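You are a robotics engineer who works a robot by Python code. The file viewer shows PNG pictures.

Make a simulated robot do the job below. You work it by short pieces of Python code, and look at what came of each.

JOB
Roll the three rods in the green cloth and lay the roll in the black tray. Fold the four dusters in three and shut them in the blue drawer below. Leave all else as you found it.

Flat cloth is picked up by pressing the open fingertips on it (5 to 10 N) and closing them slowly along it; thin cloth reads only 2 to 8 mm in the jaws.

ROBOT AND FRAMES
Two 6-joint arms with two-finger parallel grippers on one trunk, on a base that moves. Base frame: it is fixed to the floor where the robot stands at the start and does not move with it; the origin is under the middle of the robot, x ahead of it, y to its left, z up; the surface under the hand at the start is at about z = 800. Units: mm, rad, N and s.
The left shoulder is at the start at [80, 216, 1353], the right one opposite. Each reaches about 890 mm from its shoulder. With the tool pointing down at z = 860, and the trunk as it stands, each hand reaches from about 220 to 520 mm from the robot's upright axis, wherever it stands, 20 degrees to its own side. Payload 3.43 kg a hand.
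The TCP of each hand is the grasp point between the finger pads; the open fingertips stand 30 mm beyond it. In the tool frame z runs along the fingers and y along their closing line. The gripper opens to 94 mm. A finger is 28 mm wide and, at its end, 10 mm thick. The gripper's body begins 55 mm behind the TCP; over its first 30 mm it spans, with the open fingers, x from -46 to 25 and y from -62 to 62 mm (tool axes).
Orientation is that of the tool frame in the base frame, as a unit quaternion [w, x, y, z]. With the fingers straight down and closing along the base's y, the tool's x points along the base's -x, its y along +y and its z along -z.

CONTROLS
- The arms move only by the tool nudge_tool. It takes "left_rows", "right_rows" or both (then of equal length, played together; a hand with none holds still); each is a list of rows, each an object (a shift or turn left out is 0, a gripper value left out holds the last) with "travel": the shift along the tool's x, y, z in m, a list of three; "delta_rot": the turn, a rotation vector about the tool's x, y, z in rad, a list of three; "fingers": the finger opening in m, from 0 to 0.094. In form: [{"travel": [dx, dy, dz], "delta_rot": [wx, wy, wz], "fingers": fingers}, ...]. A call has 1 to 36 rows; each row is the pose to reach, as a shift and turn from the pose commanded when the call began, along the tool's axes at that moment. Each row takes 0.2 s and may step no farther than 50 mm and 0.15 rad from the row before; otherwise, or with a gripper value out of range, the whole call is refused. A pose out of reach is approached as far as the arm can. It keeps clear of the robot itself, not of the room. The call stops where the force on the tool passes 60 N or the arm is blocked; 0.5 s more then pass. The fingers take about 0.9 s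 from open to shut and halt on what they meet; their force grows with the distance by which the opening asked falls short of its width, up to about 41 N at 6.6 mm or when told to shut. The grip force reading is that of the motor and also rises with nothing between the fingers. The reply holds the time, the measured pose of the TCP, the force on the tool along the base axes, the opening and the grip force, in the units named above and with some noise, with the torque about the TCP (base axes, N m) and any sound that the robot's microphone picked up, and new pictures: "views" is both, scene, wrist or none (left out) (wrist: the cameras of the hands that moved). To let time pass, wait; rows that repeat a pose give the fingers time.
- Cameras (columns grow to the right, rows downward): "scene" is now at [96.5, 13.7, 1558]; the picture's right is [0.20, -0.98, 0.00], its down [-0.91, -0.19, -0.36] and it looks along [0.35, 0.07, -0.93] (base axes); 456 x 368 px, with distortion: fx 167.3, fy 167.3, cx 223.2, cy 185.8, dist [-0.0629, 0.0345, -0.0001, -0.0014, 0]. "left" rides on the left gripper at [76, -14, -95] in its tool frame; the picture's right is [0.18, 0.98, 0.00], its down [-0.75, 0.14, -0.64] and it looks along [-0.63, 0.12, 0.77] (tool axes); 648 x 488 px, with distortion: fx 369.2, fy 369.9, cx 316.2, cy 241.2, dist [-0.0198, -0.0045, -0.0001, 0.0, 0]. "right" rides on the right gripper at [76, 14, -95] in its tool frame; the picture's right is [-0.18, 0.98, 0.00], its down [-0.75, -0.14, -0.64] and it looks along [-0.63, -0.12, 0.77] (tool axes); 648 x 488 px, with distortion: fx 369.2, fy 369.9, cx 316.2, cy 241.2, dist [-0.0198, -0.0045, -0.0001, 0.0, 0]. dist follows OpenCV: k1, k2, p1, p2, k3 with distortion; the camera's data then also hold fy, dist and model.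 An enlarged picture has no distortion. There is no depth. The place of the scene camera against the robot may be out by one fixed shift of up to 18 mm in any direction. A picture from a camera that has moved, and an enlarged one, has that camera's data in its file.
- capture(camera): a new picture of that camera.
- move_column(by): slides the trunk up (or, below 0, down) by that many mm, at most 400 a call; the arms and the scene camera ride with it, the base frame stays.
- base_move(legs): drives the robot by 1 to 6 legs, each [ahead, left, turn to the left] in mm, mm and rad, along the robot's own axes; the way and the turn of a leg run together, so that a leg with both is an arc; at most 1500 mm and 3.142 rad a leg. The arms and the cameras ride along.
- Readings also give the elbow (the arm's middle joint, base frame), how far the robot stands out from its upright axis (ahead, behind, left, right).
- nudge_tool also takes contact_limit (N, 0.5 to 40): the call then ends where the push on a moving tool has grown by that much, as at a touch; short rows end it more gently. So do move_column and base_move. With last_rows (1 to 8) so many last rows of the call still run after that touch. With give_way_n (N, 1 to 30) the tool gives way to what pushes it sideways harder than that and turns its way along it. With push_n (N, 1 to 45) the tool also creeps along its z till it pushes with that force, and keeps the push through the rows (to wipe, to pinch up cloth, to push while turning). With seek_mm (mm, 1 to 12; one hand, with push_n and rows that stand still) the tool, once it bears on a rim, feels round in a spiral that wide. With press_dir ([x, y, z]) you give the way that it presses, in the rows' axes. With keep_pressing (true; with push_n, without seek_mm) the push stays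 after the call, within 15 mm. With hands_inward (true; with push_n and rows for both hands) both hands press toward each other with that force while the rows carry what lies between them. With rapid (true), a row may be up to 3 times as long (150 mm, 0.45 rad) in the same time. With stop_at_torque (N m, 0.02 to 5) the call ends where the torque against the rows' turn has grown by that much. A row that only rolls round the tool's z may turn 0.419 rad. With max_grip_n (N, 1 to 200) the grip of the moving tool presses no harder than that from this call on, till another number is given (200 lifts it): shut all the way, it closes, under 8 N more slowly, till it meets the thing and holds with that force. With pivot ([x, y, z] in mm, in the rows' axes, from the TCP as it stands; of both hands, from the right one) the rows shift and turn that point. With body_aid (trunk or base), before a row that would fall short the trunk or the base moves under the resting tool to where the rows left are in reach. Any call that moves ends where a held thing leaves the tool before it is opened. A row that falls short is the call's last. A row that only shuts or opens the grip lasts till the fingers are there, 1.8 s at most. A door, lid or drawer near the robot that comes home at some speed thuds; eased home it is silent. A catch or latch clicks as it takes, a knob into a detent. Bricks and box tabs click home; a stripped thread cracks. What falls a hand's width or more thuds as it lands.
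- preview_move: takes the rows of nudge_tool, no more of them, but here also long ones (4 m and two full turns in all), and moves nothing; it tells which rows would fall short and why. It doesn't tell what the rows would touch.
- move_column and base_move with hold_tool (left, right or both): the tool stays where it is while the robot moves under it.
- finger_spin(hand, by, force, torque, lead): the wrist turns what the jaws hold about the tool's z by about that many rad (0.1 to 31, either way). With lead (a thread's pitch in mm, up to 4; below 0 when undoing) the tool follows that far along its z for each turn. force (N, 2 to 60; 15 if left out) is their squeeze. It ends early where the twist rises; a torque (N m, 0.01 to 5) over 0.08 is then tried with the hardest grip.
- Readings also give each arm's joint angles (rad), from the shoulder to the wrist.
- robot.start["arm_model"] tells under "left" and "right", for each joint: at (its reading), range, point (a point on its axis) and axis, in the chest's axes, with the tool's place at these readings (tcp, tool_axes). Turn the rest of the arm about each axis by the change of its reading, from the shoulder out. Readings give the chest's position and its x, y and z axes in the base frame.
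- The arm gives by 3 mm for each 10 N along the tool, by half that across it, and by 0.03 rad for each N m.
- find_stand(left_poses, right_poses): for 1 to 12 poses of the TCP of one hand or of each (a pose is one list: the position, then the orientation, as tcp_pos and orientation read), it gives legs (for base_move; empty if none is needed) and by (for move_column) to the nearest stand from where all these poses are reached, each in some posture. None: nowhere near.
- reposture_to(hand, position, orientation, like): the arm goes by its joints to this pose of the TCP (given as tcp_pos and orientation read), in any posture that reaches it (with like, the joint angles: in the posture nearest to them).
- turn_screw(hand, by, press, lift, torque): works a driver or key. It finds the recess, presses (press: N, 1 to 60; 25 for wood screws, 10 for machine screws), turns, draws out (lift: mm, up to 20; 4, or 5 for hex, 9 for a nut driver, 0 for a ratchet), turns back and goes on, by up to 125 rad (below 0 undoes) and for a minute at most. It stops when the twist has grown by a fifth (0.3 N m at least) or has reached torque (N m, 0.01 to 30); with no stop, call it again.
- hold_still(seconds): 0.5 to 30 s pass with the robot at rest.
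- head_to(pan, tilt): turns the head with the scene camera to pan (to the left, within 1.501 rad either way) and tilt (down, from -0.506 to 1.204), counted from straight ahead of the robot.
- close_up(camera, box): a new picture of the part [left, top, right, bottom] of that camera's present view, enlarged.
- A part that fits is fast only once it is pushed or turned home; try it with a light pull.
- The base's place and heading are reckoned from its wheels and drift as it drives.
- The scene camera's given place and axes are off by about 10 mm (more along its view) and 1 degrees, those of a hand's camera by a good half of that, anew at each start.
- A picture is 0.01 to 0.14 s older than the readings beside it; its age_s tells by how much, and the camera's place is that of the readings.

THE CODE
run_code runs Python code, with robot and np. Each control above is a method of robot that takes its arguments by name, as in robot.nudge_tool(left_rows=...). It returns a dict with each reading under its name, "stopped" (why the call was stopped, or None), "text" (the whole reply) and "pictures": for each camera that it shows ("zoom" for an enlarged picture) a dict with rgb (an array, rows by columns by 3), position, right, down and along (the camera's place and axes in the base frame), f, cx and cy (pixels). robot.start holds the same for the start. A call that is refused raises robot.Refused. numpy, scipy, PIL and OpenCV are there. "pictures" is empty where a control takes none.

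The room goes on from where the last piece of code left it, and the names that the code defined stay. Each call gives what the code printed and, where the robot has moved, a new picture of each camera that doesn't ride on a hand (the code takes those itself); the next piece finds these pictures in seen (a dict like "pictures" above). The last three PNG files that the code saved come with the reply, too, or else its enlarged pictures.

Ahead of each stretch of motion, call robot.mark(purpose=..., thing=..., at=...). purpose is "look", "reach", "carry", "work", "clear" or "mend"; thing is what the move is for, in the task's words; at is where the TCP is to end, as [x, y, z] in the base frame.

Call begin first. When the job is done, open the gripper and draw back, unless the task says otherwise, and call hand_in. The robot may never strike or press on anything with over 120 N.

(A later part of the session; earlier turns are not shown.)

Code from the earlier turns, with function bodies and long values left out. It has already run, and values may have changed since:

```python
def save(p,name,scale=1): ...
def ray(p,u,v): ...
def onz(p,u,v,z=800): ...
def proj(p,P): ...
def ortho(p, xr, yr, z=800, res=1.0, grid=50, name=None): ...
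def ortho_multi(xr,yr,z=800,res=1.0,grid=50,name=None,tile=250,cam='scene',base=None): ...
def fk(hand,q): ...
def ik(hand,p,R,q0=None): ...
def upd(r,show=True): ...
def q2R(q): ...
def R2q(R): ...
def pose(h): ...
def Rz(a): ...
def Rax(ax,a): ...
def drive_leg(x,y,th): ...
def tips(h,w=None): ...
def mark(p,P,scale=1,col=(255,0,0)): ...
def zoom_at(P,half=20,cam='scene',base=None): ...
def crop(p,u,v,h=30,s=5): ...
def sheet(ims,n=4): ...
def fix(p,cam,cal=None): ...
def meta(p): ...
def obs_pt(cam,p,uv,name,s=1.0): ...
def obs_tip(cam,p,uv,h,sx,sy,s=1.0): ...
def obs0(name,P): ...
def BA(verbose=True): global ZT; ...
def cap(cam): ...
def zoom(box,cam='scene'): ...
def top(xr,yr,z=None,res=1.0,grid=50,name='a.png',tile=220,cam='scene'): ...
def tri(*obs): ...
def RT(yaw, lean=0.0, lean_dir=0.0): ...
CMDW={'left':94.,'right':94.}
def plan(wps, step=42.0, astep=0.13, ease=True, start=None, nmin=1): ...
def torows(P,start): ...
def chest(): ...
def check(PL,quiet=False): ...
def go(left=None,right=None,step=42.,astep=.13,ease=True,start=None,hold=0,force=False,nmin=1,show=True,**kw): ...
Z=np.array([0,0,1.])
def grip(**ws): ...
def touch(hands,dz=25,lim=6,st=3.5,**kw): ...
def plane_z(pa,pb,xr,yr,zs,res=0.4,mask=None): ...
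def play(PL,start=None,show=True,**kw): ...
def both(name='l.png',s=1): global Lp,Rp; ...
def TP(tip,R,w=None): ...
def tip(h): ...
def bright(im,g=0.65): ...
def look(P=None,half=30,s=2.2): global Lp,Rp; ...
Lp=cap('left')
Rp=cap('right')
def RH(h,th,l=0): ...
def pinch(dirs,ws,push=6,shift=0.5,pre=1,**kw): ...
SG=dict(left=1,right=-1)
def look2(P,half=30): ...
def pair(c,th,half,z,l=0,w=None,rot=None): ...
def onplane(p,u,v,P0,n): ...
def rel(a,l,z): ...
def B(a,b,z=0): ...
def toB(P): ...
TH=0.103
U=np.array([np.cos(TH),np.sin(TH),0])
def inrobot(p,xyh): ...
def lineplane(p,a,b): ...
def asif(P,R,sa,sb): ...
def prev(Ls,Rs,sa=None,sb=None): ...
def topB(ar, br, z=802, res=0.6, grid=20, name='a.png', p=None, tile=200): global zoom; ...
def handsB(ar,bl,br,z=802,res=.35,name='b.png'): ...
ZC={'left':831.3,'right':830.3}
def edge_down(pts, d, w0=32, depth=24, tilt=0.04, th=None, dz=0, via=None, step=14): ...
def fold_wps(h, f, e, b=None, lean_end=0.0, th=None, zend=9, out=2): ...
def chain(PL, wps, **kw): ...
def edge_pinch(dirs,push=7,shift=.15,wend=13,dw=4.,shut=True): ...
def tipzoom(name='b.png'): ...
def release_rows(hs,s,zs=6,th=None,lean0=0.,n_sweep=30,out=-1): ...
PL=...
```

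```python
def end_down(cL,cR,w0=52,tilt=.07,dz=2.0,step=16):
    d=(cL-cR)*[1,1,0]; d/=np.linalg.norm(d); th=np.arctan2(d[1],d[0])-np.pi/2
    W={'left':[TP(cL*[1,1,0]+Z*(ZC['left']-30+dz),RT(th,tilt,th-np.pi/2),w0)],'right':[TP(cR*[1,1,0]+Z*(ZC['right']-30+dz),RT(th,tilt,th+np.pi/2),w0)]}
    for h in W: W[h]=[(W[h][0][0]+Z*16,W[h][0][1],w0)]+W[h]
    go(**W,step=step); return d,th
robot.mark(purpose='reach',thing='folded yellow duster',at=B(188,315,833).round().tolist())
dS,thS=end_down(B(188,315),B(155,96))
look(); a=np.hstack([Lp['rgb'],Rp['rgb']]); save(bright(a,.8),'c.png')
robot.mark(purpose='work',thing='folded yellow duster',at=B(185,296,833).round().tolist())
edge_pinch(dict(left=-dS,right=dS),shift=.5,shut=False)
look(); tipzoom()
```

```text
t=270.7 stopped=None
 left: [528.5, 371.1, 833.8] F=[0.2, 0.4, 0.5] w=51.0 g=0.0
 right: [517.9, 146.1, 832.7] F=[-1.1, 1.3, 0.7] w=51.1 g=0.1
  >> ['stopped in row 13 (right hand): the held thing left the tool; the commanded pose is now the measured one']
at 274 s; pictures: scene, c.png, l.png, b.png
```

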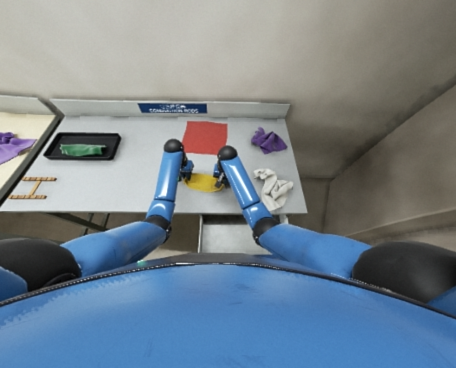

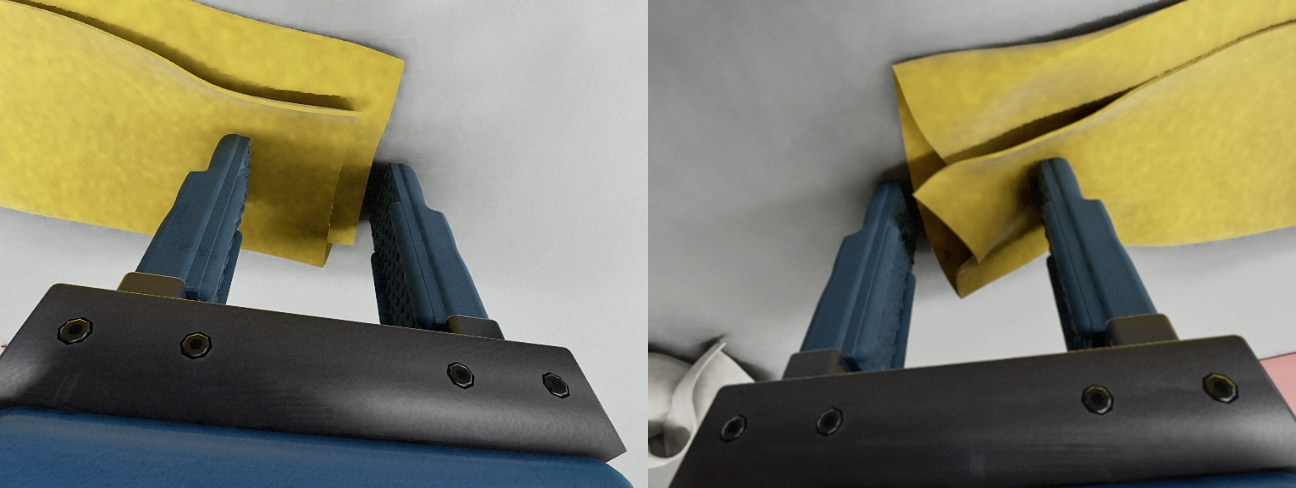

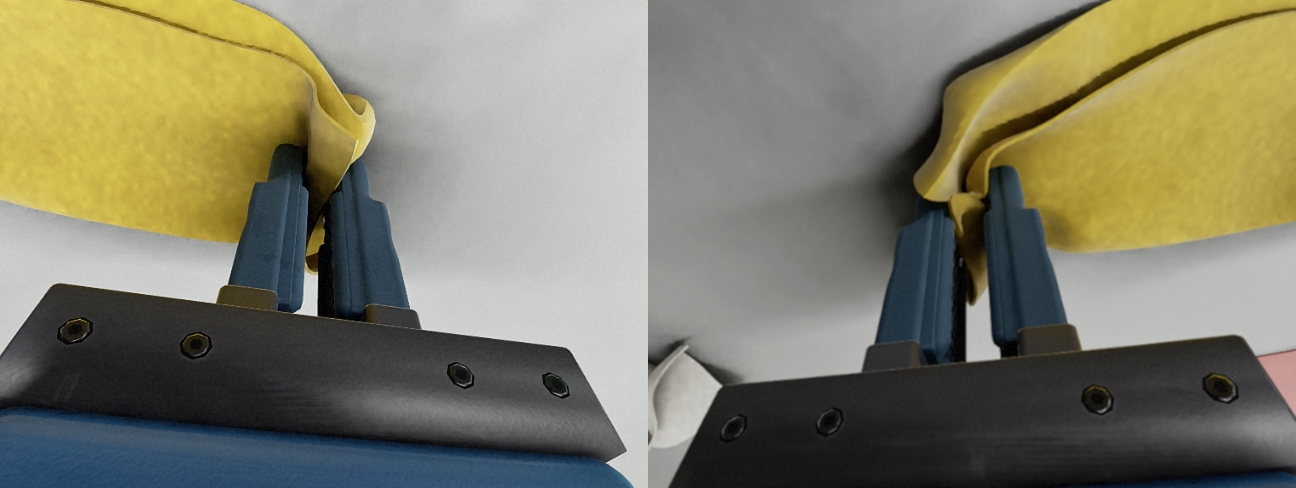

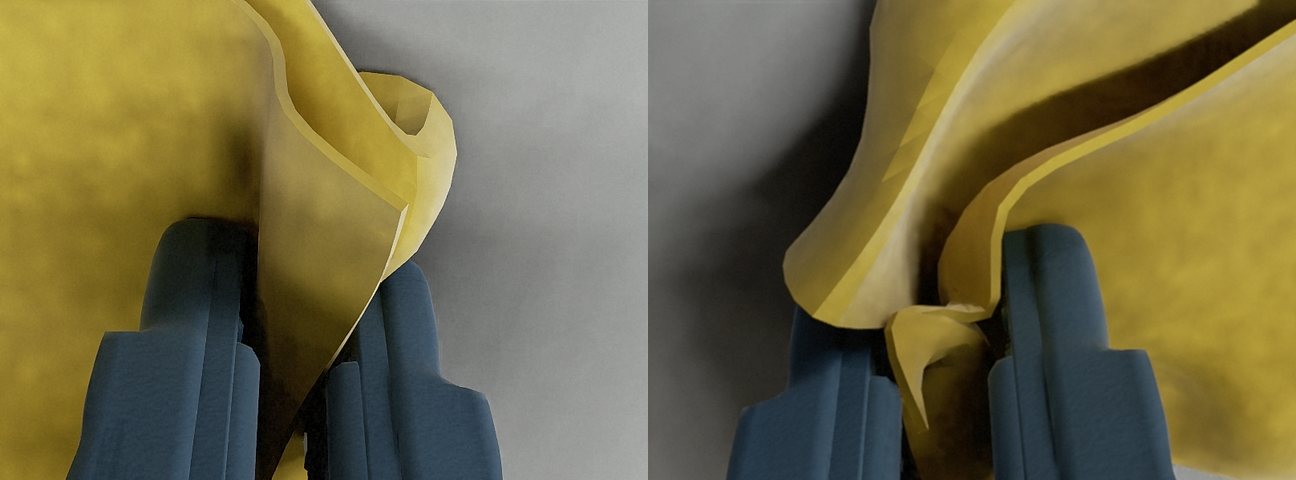

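```python
robot.mark(purpose="reach", thing="yellow duster", at=[float(x) for x in pose('left')[0]])
r=grip(left=0,right=0)
print(r['text'][:1500] if isinstance(r,dict) else r)
import inspect
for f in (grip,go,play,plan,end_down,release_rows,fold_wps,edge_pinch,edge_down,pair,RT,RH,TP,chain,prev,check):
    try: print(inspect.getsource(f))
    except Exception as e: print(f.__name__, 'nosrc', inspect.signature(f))
```

```text
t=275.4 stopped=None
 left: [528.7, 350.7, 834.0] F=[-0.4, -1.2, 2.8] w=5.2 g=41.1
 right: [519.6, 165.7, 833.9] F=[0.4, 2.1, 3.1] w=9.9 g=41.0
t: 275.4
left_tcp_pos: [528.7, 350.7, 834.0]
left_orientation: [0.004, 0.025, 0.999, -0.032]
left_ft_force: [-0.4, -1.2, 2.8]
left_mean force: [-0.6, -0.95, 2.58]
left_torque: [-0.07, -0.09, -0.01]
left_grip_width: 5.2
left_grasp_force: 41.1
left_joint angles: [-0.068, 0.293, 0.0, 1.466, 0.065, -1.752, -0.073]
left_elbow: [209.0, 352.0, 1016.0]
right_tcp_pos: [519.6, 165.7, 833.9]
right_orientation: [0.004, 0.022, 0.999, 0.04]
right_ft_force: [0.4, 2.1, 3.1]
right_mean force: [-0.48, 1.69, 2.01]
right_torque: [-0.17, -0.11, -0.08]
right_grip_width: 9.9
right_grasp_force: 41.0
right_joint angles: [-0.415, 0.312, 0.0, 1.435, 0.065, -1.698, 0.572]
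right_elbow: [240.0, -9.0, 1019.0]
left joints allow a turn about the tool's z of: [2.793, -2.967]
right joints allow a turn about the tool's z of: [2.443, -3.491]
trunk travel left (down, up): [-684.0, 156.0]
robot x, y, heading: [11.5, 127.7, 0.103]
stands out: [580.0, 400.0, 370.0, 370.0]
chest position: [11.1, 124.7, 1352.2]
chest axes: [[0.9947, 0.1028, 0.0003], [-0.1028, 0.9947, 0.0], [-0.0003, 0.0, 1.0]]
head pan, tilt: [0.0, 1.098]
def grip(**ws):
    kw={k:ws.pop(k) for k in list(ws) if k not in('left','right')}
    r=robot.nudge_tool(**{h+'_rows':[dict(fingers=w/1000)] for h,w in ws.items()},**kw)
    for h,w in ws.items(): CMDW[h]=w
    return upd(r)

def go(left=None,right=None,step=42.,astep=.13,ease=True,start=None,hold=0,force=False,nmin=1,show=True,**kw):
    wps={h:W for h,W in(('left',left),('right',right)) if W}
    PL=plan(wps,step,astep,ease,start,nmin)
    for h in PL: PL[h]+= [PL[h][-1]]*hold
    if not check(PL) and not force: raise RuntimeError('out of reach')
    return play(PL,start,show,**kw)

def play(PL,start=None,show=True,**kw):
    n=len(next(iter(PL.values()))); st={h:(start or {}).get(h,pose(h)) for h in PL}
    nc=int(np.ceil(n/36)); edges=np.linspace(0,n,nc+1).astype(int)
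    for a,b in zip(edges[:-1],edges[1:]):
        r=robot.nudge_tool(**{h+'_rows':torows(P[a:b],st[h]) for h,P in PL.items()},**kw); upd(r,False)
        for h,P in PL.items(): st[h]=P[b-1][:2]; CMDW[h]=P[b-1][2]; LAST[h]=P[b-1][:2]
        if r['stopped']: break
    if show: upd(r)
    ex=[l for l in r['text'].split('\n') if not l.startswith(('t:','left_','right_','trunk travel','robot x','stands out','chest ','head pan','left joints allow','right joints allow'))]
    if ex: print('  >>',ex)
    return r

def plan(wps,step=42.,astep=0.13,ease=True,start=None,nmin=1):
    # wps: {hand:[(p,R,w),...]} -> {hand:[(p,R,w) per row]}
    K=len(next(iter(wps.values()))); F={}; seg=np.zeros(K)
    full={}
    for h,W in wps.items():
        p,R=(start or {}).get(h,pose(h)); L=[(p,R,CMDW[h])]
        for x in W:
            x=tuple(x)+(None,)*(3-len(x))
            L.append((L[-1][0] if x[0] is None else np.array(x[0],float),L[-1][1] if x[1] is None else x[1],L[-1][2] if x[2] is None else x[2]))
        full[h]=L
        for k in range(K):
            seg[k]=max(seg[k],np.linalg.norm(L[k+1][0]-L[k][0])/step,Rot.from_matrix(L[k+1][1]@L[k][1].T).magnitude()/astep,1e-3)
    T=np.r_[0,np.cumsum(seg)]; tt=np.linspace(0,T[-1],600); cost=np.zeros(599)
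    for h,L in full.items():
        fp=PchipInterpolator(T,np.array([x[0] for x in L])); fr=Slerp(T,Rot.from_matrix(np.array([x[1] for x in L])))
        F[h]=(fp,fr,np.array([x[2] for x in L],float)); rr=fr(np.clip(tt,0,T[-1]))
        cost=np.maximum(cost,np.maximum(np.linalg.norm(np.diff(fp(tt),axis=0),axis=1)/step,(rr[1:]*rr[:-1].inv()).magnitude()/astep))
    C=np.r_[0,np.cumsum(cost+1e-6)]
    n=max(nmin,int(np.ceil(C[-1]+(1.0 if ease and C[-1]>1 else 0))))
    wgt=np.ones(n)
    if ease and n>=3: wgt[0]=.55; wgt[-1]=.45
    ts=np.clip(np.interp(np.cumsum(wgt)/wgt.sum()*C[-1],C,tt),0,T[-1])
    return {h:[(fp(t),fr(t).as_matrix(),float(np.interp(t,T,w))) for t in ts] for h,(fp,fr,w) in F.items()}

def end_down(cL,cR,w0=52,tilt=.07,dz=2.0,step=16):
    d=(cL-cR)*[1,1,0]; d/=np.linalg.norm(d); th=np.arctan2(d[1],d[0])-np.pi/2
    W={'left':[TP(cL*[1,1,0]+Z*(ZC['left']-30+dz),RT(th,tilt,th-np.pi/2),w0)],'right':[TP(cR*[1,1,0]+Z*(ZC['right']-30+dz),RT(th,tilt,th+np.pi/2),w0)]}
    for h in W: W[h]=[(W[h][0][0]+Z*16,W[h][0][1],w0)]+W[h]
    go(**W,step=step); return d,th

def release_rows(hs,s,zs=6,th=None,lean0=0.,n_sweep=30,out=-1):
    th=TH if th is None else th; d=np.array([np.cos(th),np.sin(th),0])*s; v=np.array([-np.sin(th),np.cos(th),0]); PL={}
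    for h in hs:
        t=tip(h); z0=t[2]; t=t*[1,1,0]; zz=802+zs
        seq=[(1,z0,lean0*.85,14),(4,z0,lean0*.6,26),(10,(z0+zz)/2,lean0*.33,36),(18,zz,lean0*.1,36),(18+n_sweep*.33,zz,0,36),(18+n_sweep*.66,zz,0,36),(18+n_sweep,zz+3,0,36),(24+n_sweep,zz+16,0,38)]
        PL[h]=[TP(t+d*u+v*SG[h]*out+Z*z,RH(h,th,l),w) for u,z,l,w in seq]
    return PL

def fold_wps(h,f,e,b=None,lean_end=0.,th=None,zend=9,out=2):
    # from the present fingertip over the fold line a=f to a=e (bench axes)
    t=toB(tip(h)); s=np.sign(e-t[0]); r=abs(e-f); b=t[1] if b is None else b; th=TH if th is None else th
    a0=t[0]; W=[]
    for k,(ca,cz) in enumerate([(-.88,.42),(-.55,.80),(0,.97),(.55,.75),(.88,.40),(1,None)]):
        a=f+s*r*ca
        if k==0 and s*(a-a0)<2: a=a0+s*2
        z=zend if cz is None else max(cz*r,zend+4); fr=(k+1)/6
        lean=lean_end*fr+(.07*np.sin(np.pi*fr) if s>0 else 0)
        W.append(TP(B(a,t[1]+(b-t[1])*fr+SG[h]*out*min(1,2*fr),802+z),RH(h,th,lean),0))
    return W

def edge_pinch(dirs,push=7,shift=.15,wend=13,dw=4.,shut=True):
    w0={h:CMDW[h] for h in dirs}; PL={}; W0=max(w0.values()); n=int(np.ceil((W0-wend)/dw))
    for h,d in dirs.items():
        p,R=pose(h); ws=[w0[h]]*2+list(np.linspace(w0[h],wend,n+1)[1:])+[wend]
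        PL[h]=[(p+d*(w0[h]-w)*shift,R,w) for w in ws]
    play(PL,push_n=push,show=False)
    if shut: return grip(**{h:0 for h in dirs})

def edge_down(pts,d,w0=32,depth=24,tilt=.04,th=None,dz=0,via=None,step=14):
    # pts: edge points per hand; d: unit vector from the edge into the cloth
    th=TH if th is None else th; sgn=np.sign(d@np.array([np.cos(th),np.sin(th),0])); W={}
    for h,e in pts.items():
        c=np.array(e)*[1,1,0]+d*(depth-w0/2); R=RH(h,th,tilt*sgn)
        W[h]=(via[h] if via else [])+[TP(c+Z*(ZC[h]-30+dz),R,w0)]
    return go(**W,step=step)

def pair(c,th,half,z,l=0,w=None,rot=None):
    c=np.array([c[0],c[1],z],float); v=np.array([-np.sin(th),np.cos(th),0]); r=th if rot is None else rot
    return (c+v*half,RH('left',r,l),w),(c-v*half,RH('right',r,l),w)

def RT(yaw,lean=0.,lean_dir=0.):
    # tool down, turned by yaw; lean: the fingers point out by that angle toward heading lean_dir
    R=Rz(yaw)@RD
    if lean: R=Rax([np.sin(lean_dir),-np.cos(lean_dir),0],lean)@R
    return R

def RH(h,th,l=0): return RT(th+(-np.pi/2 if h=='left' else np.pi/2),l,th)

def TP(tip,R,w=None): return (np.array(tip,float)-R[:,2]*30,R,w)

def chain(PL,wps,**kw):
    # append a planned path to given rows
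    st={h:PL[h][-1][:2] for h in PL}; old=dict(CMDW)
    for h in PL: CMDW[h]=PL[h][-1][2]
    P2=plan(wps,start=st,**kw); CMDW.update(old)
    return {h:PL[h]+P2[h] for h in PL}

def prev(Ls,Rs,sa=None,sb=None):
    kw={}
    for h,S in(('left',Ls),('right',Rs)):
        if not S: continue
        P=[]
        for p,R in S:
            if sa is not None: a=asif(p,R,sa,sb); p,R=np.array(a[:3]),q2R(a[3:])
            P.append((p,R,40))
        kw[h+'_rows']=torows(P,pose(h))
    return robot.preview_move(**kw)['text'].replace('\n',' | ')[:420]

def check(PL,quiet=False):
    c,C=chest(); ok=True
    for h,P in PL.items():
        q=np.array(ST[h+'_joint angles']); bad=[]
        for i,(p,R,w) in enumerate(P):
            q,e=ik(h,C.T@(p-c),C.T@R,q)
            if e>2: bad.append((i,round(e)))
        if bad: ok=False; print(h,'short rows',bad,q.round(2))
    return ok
at 275 s; pictures: scene
```

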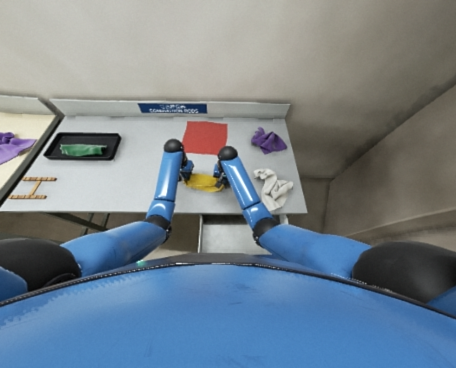

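```python
pL,RL=pose('left'); pR,RR=pose('right')
robot.mark(purpose="carry", thing="yellow duster", at=[float(x) for x in B(-75,105,675)])
d=(pL-pR)*[1,1,0]; print(np.linalg.norm(d)); d/=np.linalg.norm(d)
go(left=[(pL+Z*35+d*2,RL,0)],right=[(pR+Z*35-d*2,RR,0)],step=16)
look()
```

```text
185.22367559251165
t=276.7 stopped=None
 left: [527.9, 352.3, 867.0] F=[-0.2, -2.2, -1.7] w=5.0 g=41.2
 right: [519.5, 163.6, 867.1] F=[-1.7, 2.1, -2.9] w=9.3 g=39.9
at 277 s; pictures: scene, l.png
```

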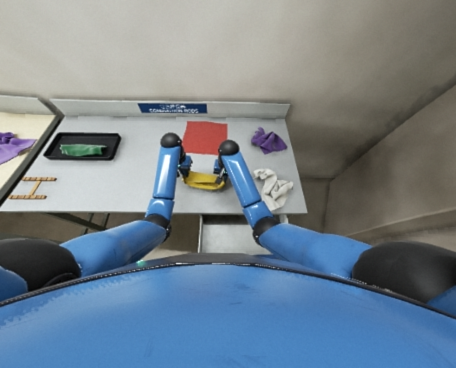

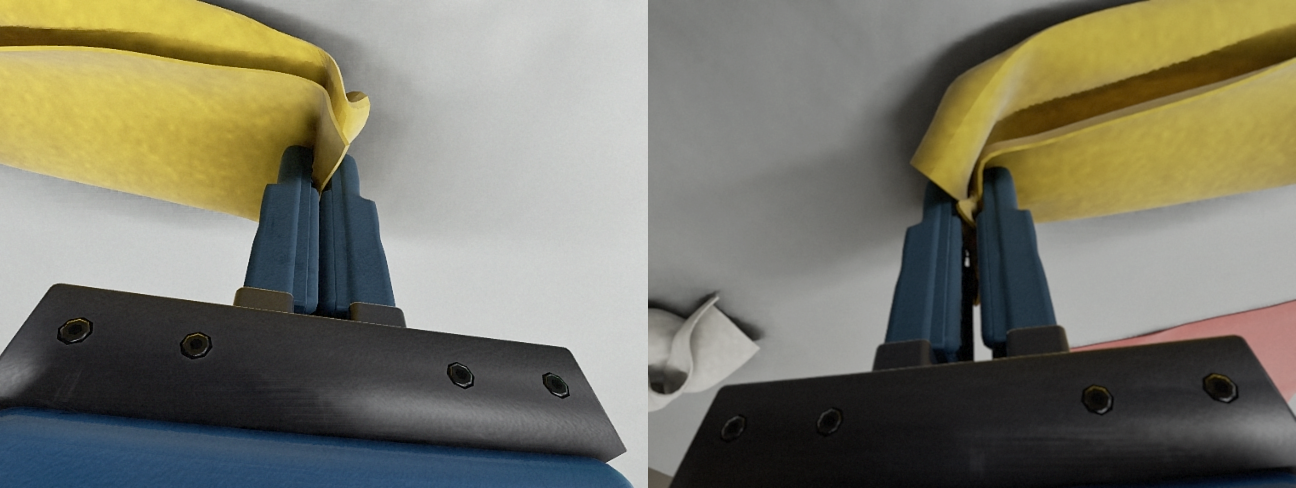

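```python
z=zoom([165,150,245,215]); save(bright(z['rgb'],.8),'a.png',1.6)
z=zoom([170,190,300,270]); save(bright(z['rgb'],.8),'b.png',1.6)
print(toB(tip('left')),toB(tip('right')),thS,TH)
```

```text
[186.1 296.8 837.1] [158.9 114.3 837.2] -0.04655973987370321 0.103
at 277 s; pictures: a.png, b.png
```

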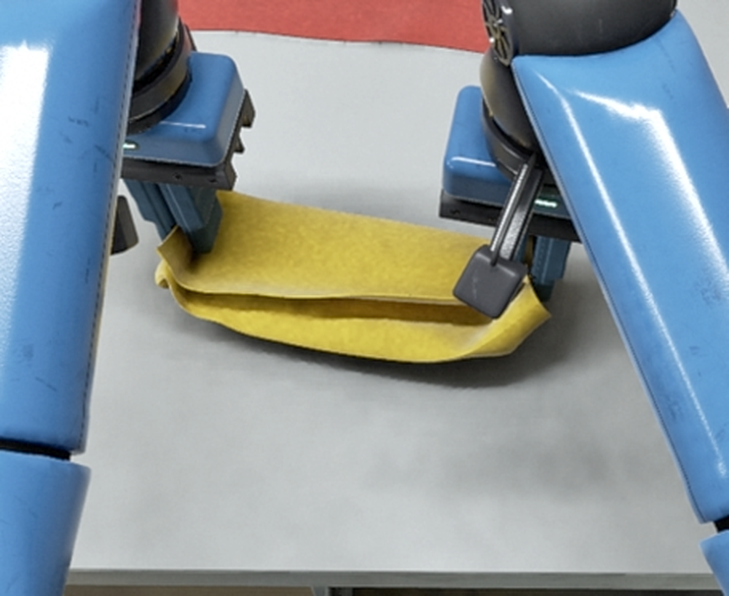

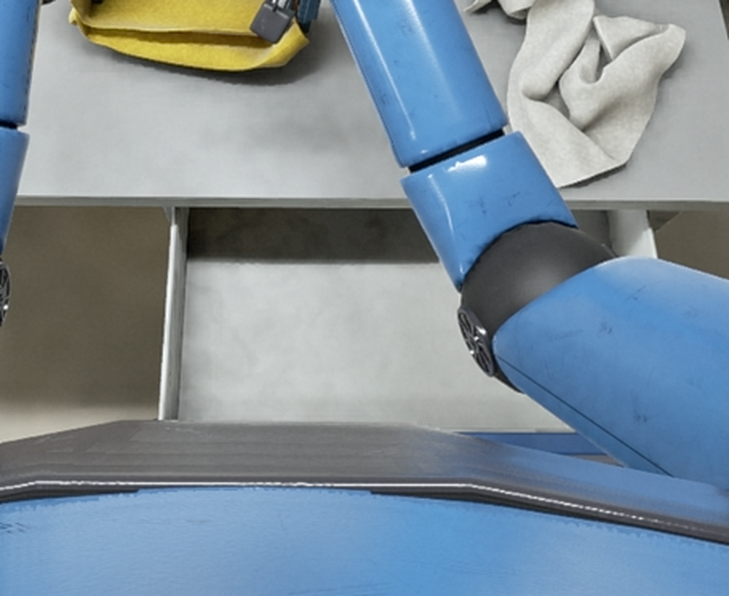

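```python
def endpose(a,b,z,half,lean=0.,tilt=.07,yaw=None,w=0):
    yaw=TH if yaw is None else yaw
    v=np.array([-np.sin(yaw),np.cos(yaw),0]); c=B(a,b,z); out={}
    for h,s in(('left',1),('right',-1)):
        R=RT(yaw,tilt,yaw-s*np.pi/2)
        if lean: R=Rax([np.sin(yaw),-np.cos(yaw),0],lean)@R
        out[h]=TP(c+v*s*half,R,w)
    return out
for a,l in((-30,.25),(-128,-.3),(-128,-.2),(-120,-.3)):
    S=[endpose(-75,20,837,92,0.05),endpose(-80,10,740,92,l*.3),endpose(a,10,645,92,l),endpose(a,10,650,135,l)]
    print(a,l,prev([s['left'][:2] for s in S],[s['right'][:2] for s in S]))
```

```text
-30 0.25 every row is in reach
-128 -0.3 every row is in reach
-128 -0.2 every row is in reach
-120 -0.3 every row is in reach
at 277 s; pictures: scene
```

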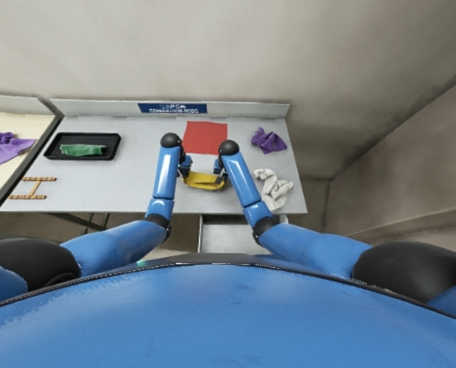

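```python
half=np.linalg.norm((tip('left')-tip('right'))[:2])/2; print(half)
S=[endpose(60,160,842,half,0.02,yaw=TH-.06),endpose(-58,72,836,half,0.05),endpose(-82,14,775,half,0.06),endpose(-70,8,690,half,0.14)]
robot.mark(purpose="carry", thing="yellow duster", at=[float(x) for x in B(-40,100,675)])
go(left=[s['left'] for s in S],right=[s['right'] for s in S],step=30)
look()
z=zoom([180,190,290,270]); save(bright(z['rgb'],.8),'b.png',1.6)
```

```text
92.28494223465611
t=280.5 stopped=None
 left: [290.3, 130.0, 720.6] F=[-0.9, -3.7, 0.7] w=5.0 g=40.8
 right: [306.9, -58.1, 720.2] F=[-1.8, 3.2, -0.5] w=9.5 g=40.2
at 281 s; pictures: scene, l.png, b.png
```

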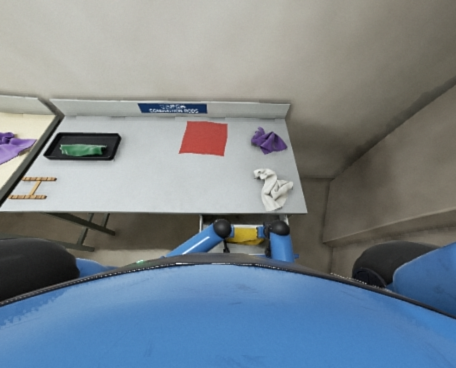

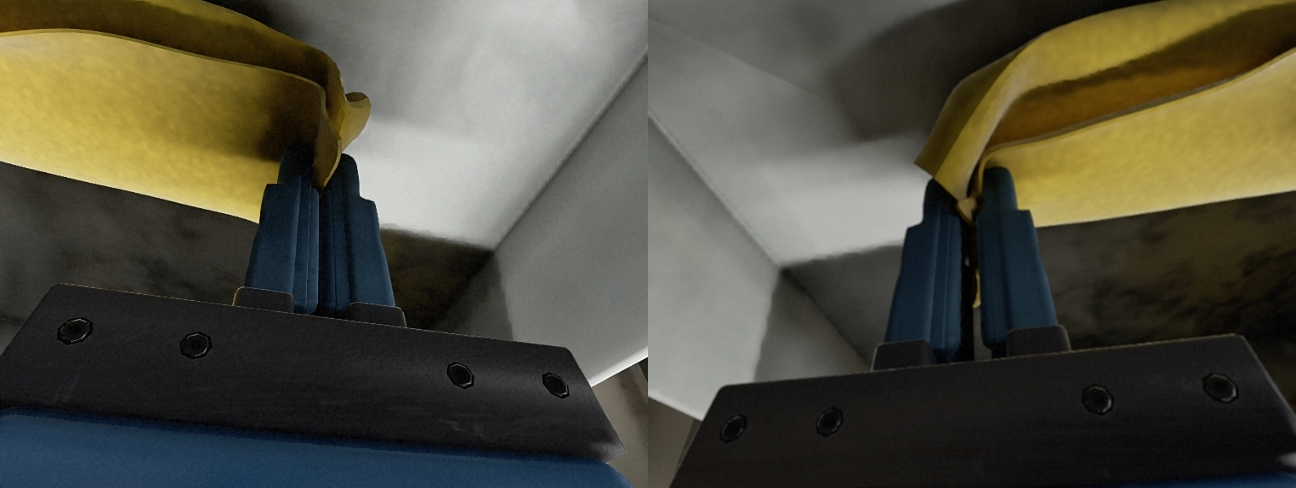

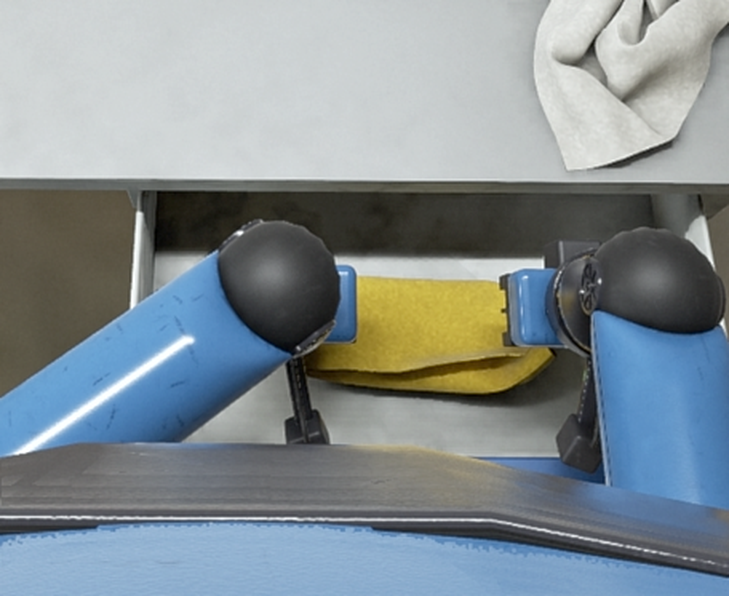

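```python
S=[endpose(-52,8,664,half,0.2),endpose(-36,8,650,half,0.25)]
go(left=[s['left'] for s in S],right=[s['right'] for s in S],step=16,show=False)
S=[endpose(-30,8,632,half,0.25)]
r=go(left=[s['left'] for s in S],right=[s['right'] for s in S],step=4,contact_limit=5)
print(toB(tip('left')),toB(tip('right')))
look()
```

```text
t=282.9 stopped=stopped in row 3 (left hand): the force on the tool changed by as much as was asked; the commanded pose now lies on the row's line, as far along as the tool got
 left: [319.7, 133.2, 682.4] F=[-0.7, -2.9, 2.9] w=5.0 g=41.3
 right: [340.1, -54.6, 681.0] F=[-1.8, 2.0, 2.4] w=9.5 g=41.1
  >> ["stopped in row 3 (left hand): the force on the tool changed by as much as was asked; the commanded pose now lies on the row's line, as far along as the tool got"]
[-36.3 100.  653.4] [-35.2 -84.6 652. ]
at 283 s; pictures: scene, l.png
```

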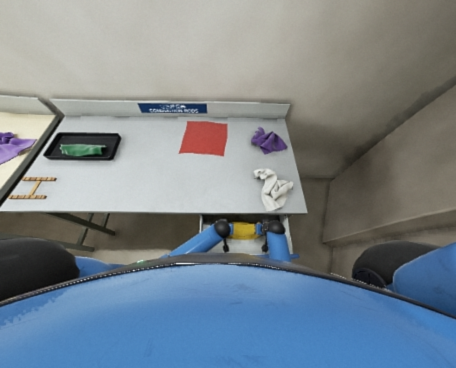

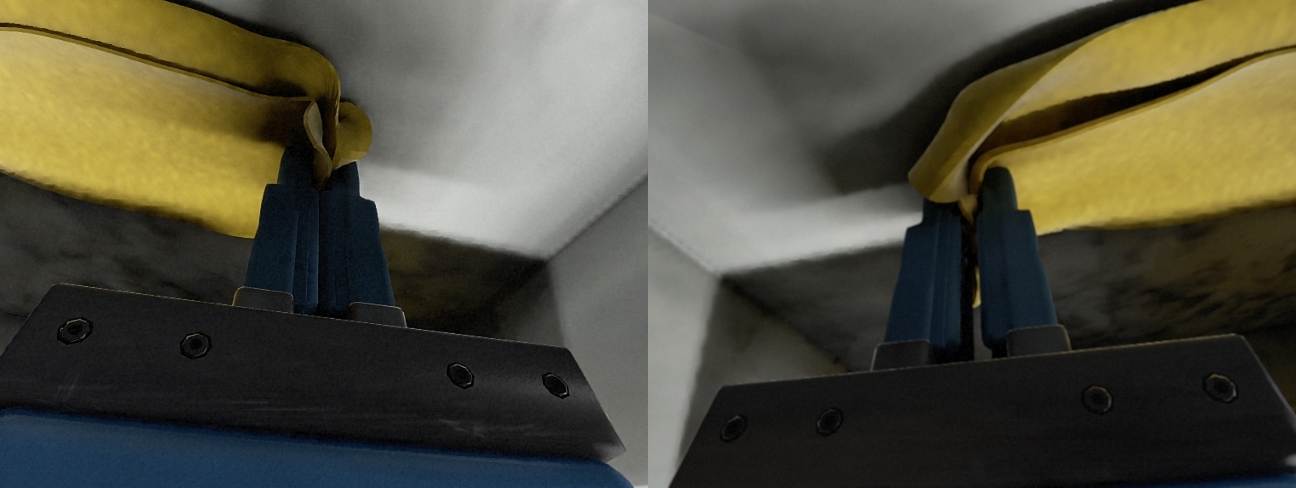

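```python
robot.mark(purpose="clear", thing="yellow duster", at=[float(x) for x in B(-70,140,740)])
def end_release(a,b,z,half,lean,sw=42):
    seq=[(1,1,14,.06),(6,3,26,.04),(13,5,36,.02),(22,6,38,0),(31,6,38,0),(sw-2,8,38,0),(sw+2,22,38,0)]
    S=[endpose(a,b,z+dz,half+u,lean,t,w=w) for u,dz,w,t in seq]
    return {h:[s[h] for s in S] for h in('left','right')}
PL=end_release(-36,8,653,half,.25)
S=[endpose(-50,8,705,half+42,.2,0,w=38)]
PL=chain(PL,{h:[s[h] for s in S] for h in PL},step=25)
print(check(PL)); play(PL)
look()
z=zoom([190,200,290,265]); save(bright(z['rgb'],.8),'b.png',1.6)
```

```text
True
t=285.4 stopped=None
 left: [300.7, 172.5, 733.3] F=[-0.5, -0.6, -1.5] w=38.0 g=0.0
 right: [331.5, -95.5, 734.1] F=[-0.6, 0.5, -1.5] w=36.4 g=0.1
at 285 s; pictures: scene, l.png, b.png
```

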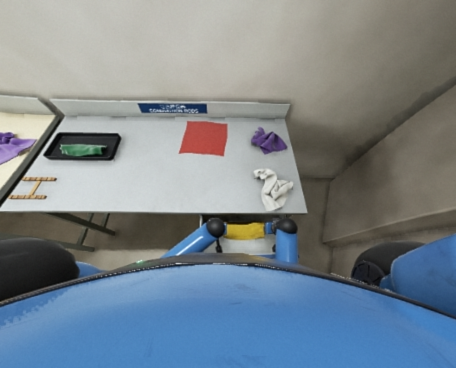

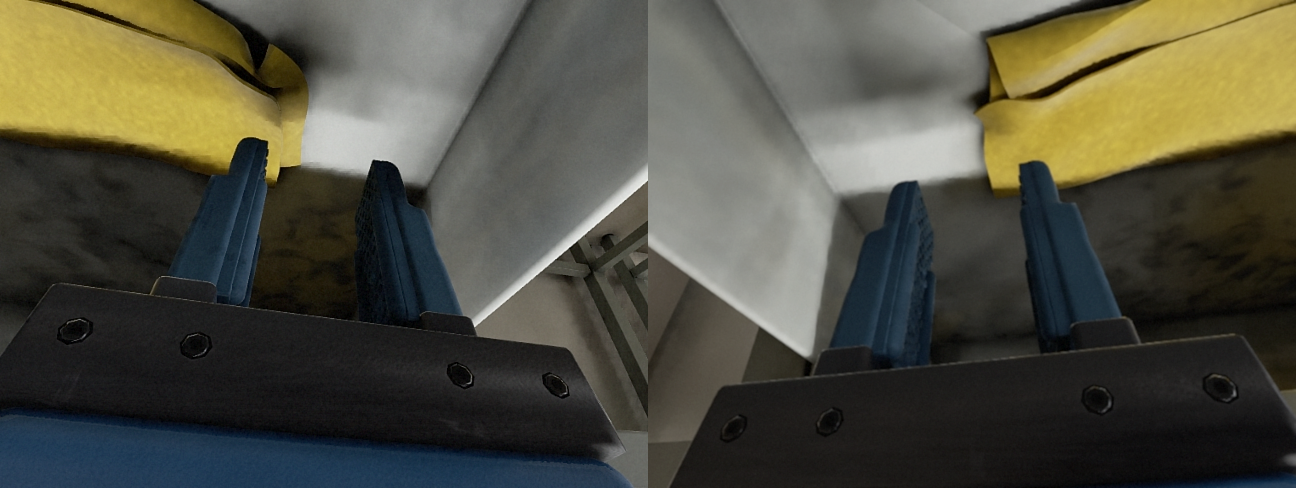

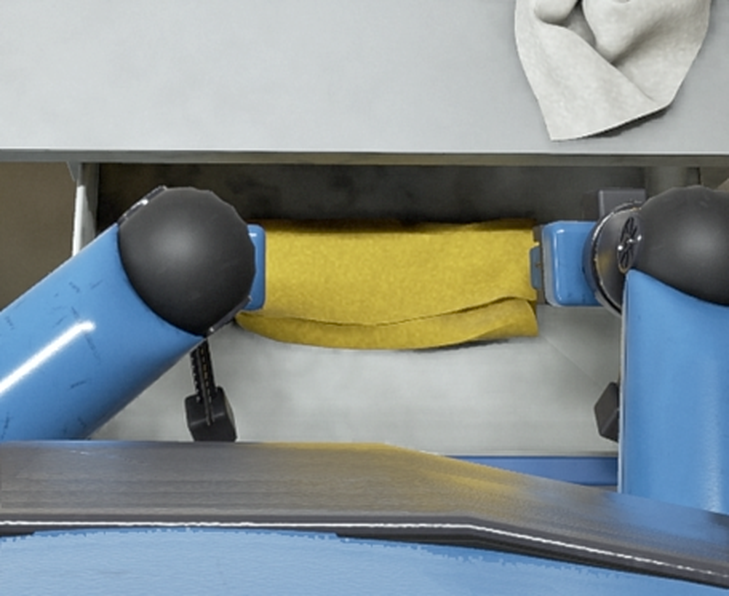

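```python
a=topB((-190,60),(-200,220),z=650,res=.5,grid=20,name='a.png')
handsB((-130,40),(0,180),(-160,20),z=650,res=.3,name='b.png')
a=topB((280,660),(40,420),z=802,res=.5,grid=20,name='c.png')
```

```text
at 285 s; pictures: a.png, b.png, c.png
```

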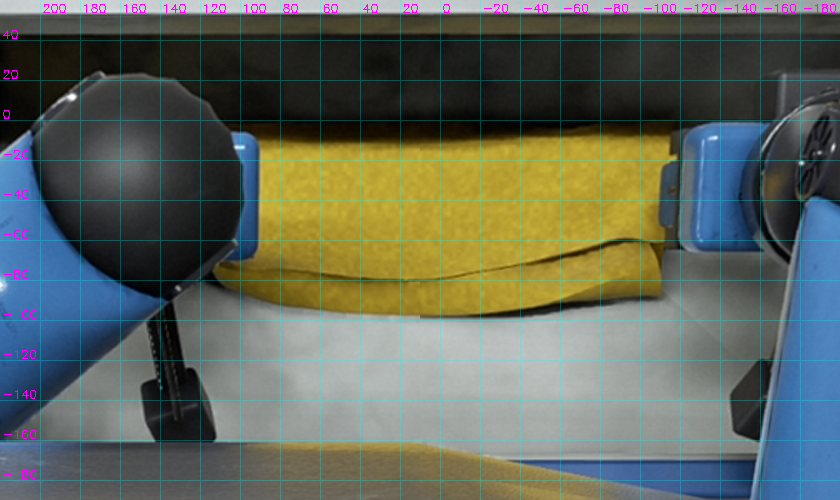

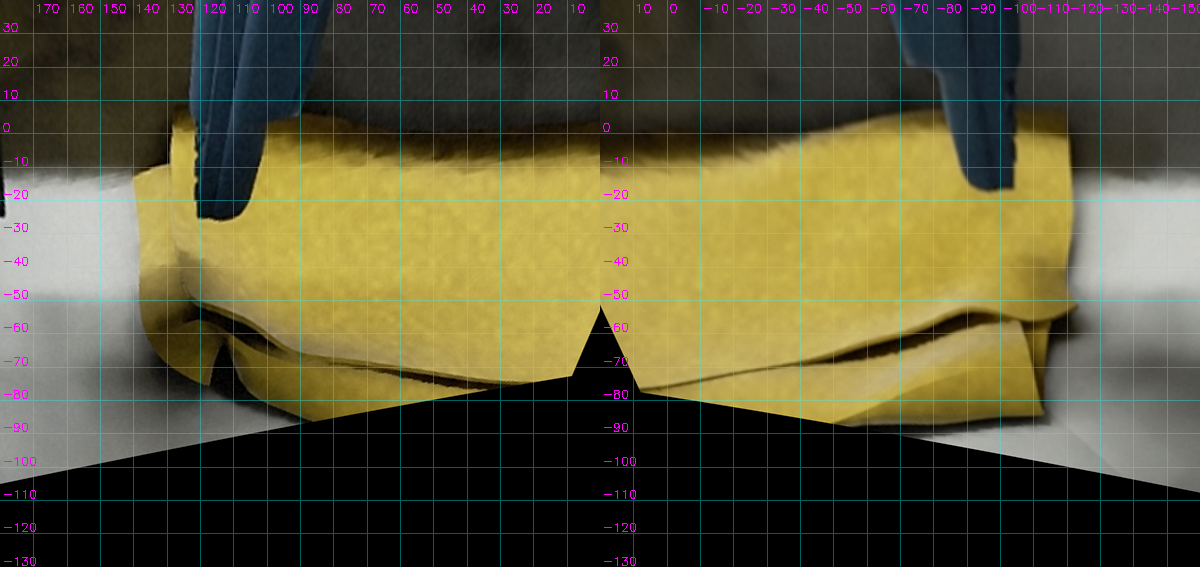

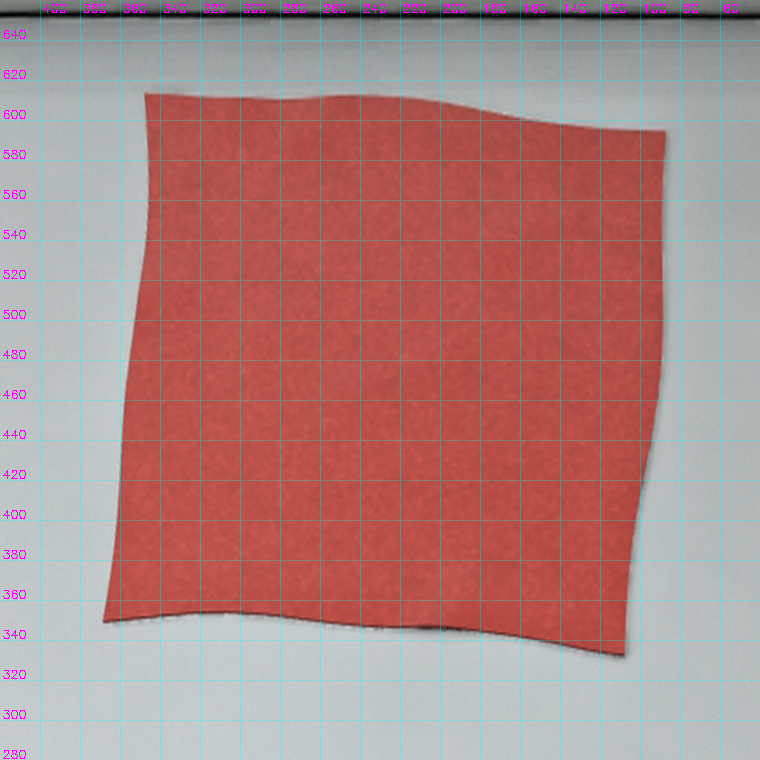

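```python
for l in (.3,.4,.5,.6,.7):
    S={h:[TP(B(-70,b0,790),RT(TH,.1)),TP(B(-20,b1,845),RH(h,TH-SG[h]*-0.9,0)),TP(B(200,b2,840),RH(h,TH,.25)),TP(B(a,b2,804),RH(h,TH,l))] for h,b0,b1,b2,a in(('left',142,200,322,378),('right',-110,20,152,366))}
    print(l,prev([s[:2] for s in S['left']],[s[:2] for s in S['right']]))
print(SG,ZC)
```

```text
0.3 right hand would fall short: row 4 (row 4: the arm is stretched; short by 16.0 mm and 0.0 rad; the last pose is in reach with the trunk moved by -50.0 mm; with body_aid the robot looks for a place from which the rows are in reach)
0.4 every row is in reach
0.5 every row is in reach
0.6 every row is in reach
0.7 every row is in reach
{'left': 1, 'right': -1} {'left': 831.3, 'right': 830.3}
at 285 s; pictures: scene
```

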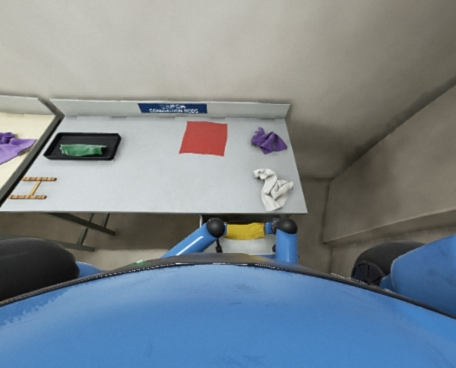

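```python
def RHm(h,f,l):  # partly turned from RT(TH) (f=0) to RH (f=1)
    return RT(TH-SG[h]*f*np.pi/2,l,TH)
W={h:[TP(B(-68,b0,785),RT(TH,.1,TH),30),TP(B(-45,b1,846),RHm(h,.3,.08),20),TP(B(170,b2,850),RHm(h,.85,.3),13),TP(B(a-12,b3,830),RH(h,TH,.5),13),TP(B(a,b3,814),RH(h,TH,.5),13)] for h,b0,b1,b2,b3,a in(('left',142,185,290,324,386),('right',-112,-20,115,150,371))}
robot.mark(purpose="reach", thing="red duster", at=[float(x) for x in W['left'][-1][0]])
go(**W,step=42)
look(); handsB((300,420),(270,390),(90,210),res=.22)
print(toB(tip('left')),toB(tip('right')))
```

```text
t=289.7 stopped=None
 left: [710.4, 395.8, 840.4] F=[-1.3, 0.6, 0.0] w=13.1 g=0.0
 right: [713.0, 221.7, 839.7] F=[-1.1, 0.8, -2.1] w=13.4 g=0.0
[386.4 323.2 814. ] [371.2 149.8 813.4]
at 290 s; pictures: scene, l.png, b.png
```

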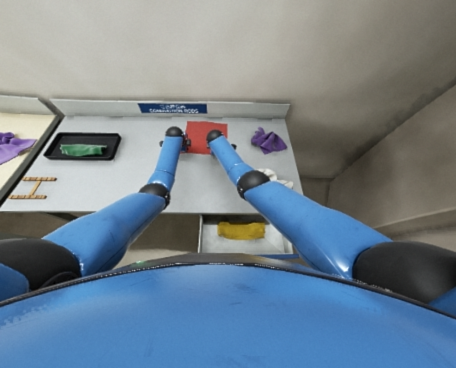

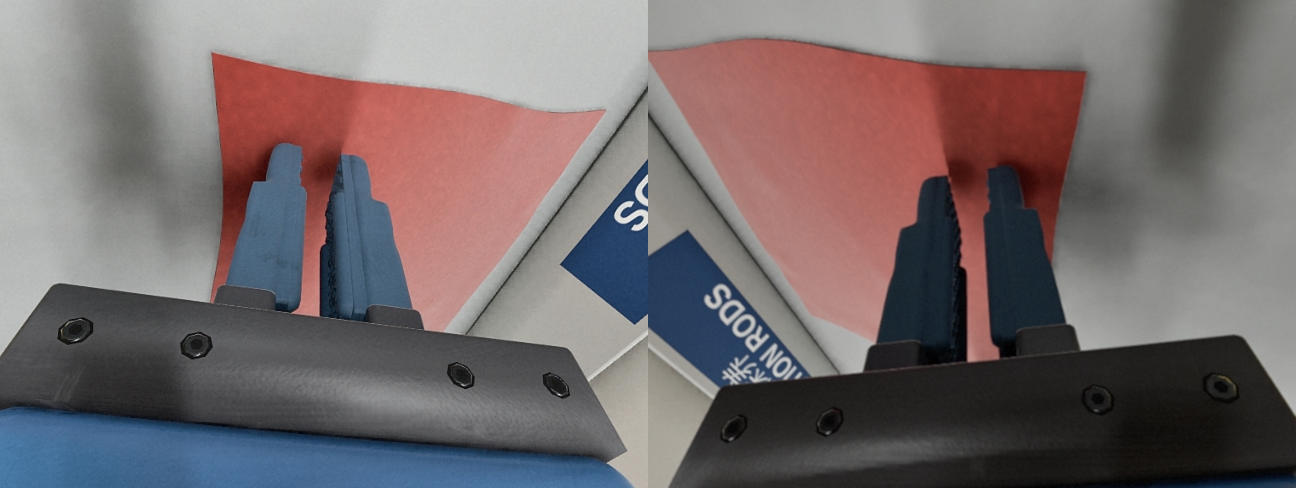

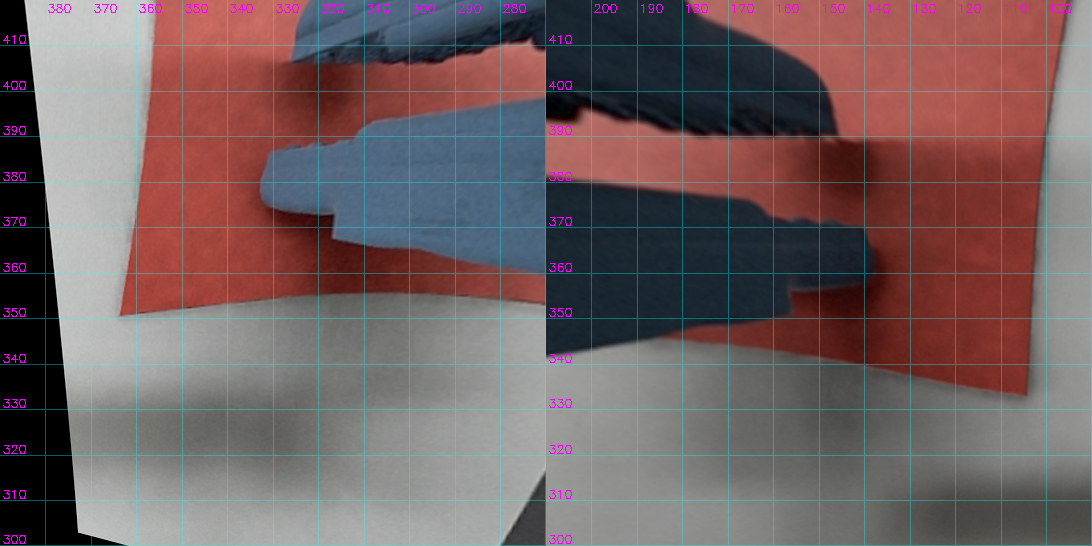

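```python
def dragpose(h,ac,b,l,dz=0):
    # ac: bench a of the near finger's outer lower corner
    return TP(B(ac+16.5*np.cos(l),b,ZC[h]-30+15*np.sin(l)+dz),RH(h,TH,l),13)
st={'left':(372,323.2),'right':(356.7,149.8)}
PL={h:[dragpose(h,*st[h],.5,dz) for dz in(1,0,0,0)] for h in st}
def pairAB(ac,bc,yaw,half=87): return {'left':(ac-half*np.sin(yaw),bc+half*np.cos(yaw)),'right':(ac+half*np.sin(yaw),bc-half*np.cos(yaw))}
wp=[(pairAB(300,212,-.07),.36),(pairAB(200,168,-.035),.15),(pairAB(110,143,0),.03),(pairAB(38,140,0),.01)]
PL=chain(PL,{h:[dragpose(h,*w[h],l) for w,l in wp] for h in st},step=22)
print(len(PL['left']),check(PL))
robot.mark(purpose="work", thing="red duster", at=[float(x) for x in PL['left'][-1][0]])
play(PL,push_n=5)
look(); handsB((-10,110),(170,290),(-10,110),res=.22)
print(toB(tip('left')),toB(tip('right')))
```

```text
21 True
t=294.3 stopped=None
 left: [407.7, 268.5, 832.4] F=[0.9, 0.2, 5.6] w=12.9 g=0.0
 right: [426.1, 95.6, 831.5] F=[-0.1, 2.6, 5.3] w=13.2 g=0.1
[ 58.3 227.8 802.4] [ 58.8  53.9 801.5]
at 294 s; pictures: scene, l.png, b.png
```

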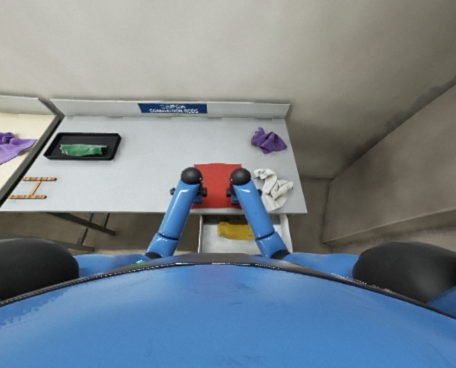

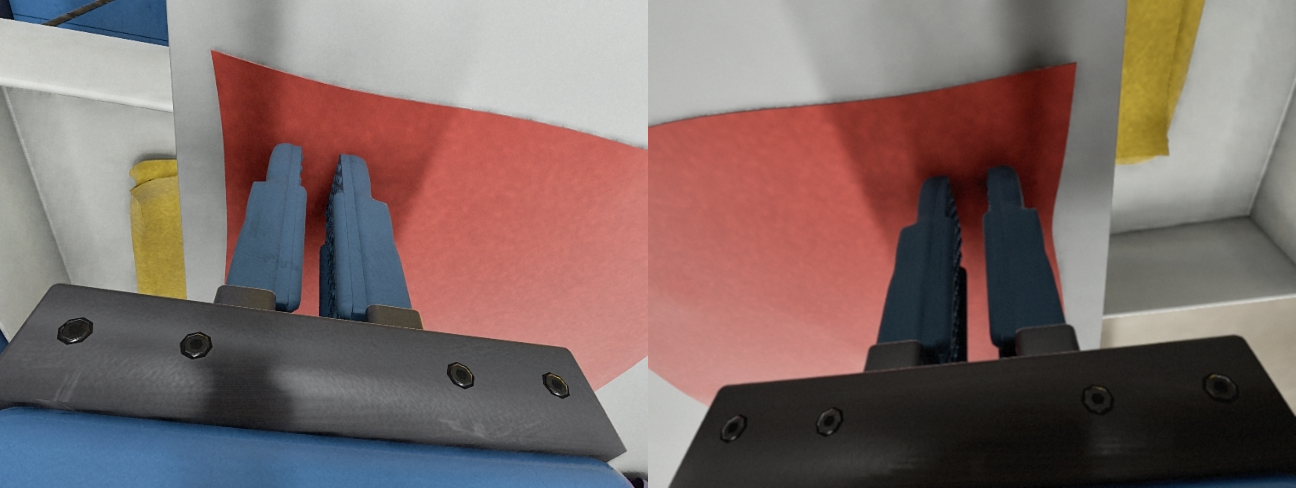

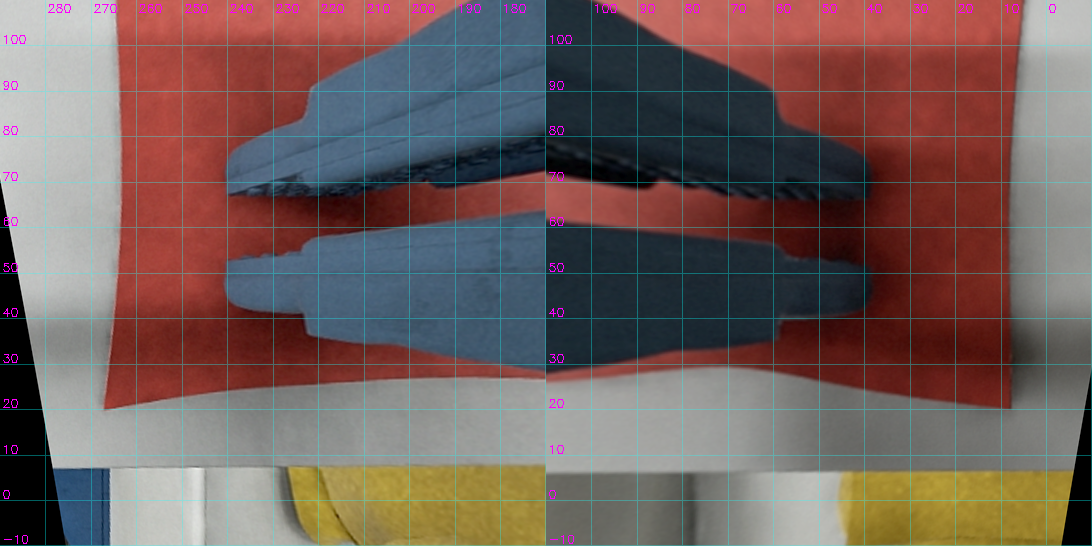

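```python
pts={'left':B(25,226,802),'right':B(27,51,802)}
via={h:[TP(tip(h)+Z*6,RH(h,TH,.01),14),TP(pts[h]+U*13+Z*7,RH(h,TH,.008),40),TP(pts[h]+U*13+Z*4,RH(h,TH,.008),40)] for h in pts}
robot.mark(purpose="reach", thing="red duster", at=[float(x) for x in pts['left']+U*13+Z*30])
edge_down(pts,U,w0=40,depth=33,tilt=.008,via=via,step=7)
tipzoom('c.png')
r=edge_pinch({'left':U,'right':U},push=7,shift=.1)
look(); tipzoom('b.png')
```

```text
t=296.1 stopped=None
 left: [386.9, 264.5, 831.9] F=[0.6, -0.3, 7.3] w=40.1 g=0.7
 right: [407.6, 90.7, 830.8] F=[-1.2, 0.8, 7.6] w=39.9 g=0.1
t=304.8 stopped=None
 left: [390.1, 265.0, 832.1] F=[-1.1, -1.9, 6.5] w=3.0 g=8.9
 right: [410.3, 91.4, 831.1] F=[-0.8, 2.0, 6.3] w=3.6 g=10.4
at 305 s; pictures: scene, c.png, l.png, b.png
```

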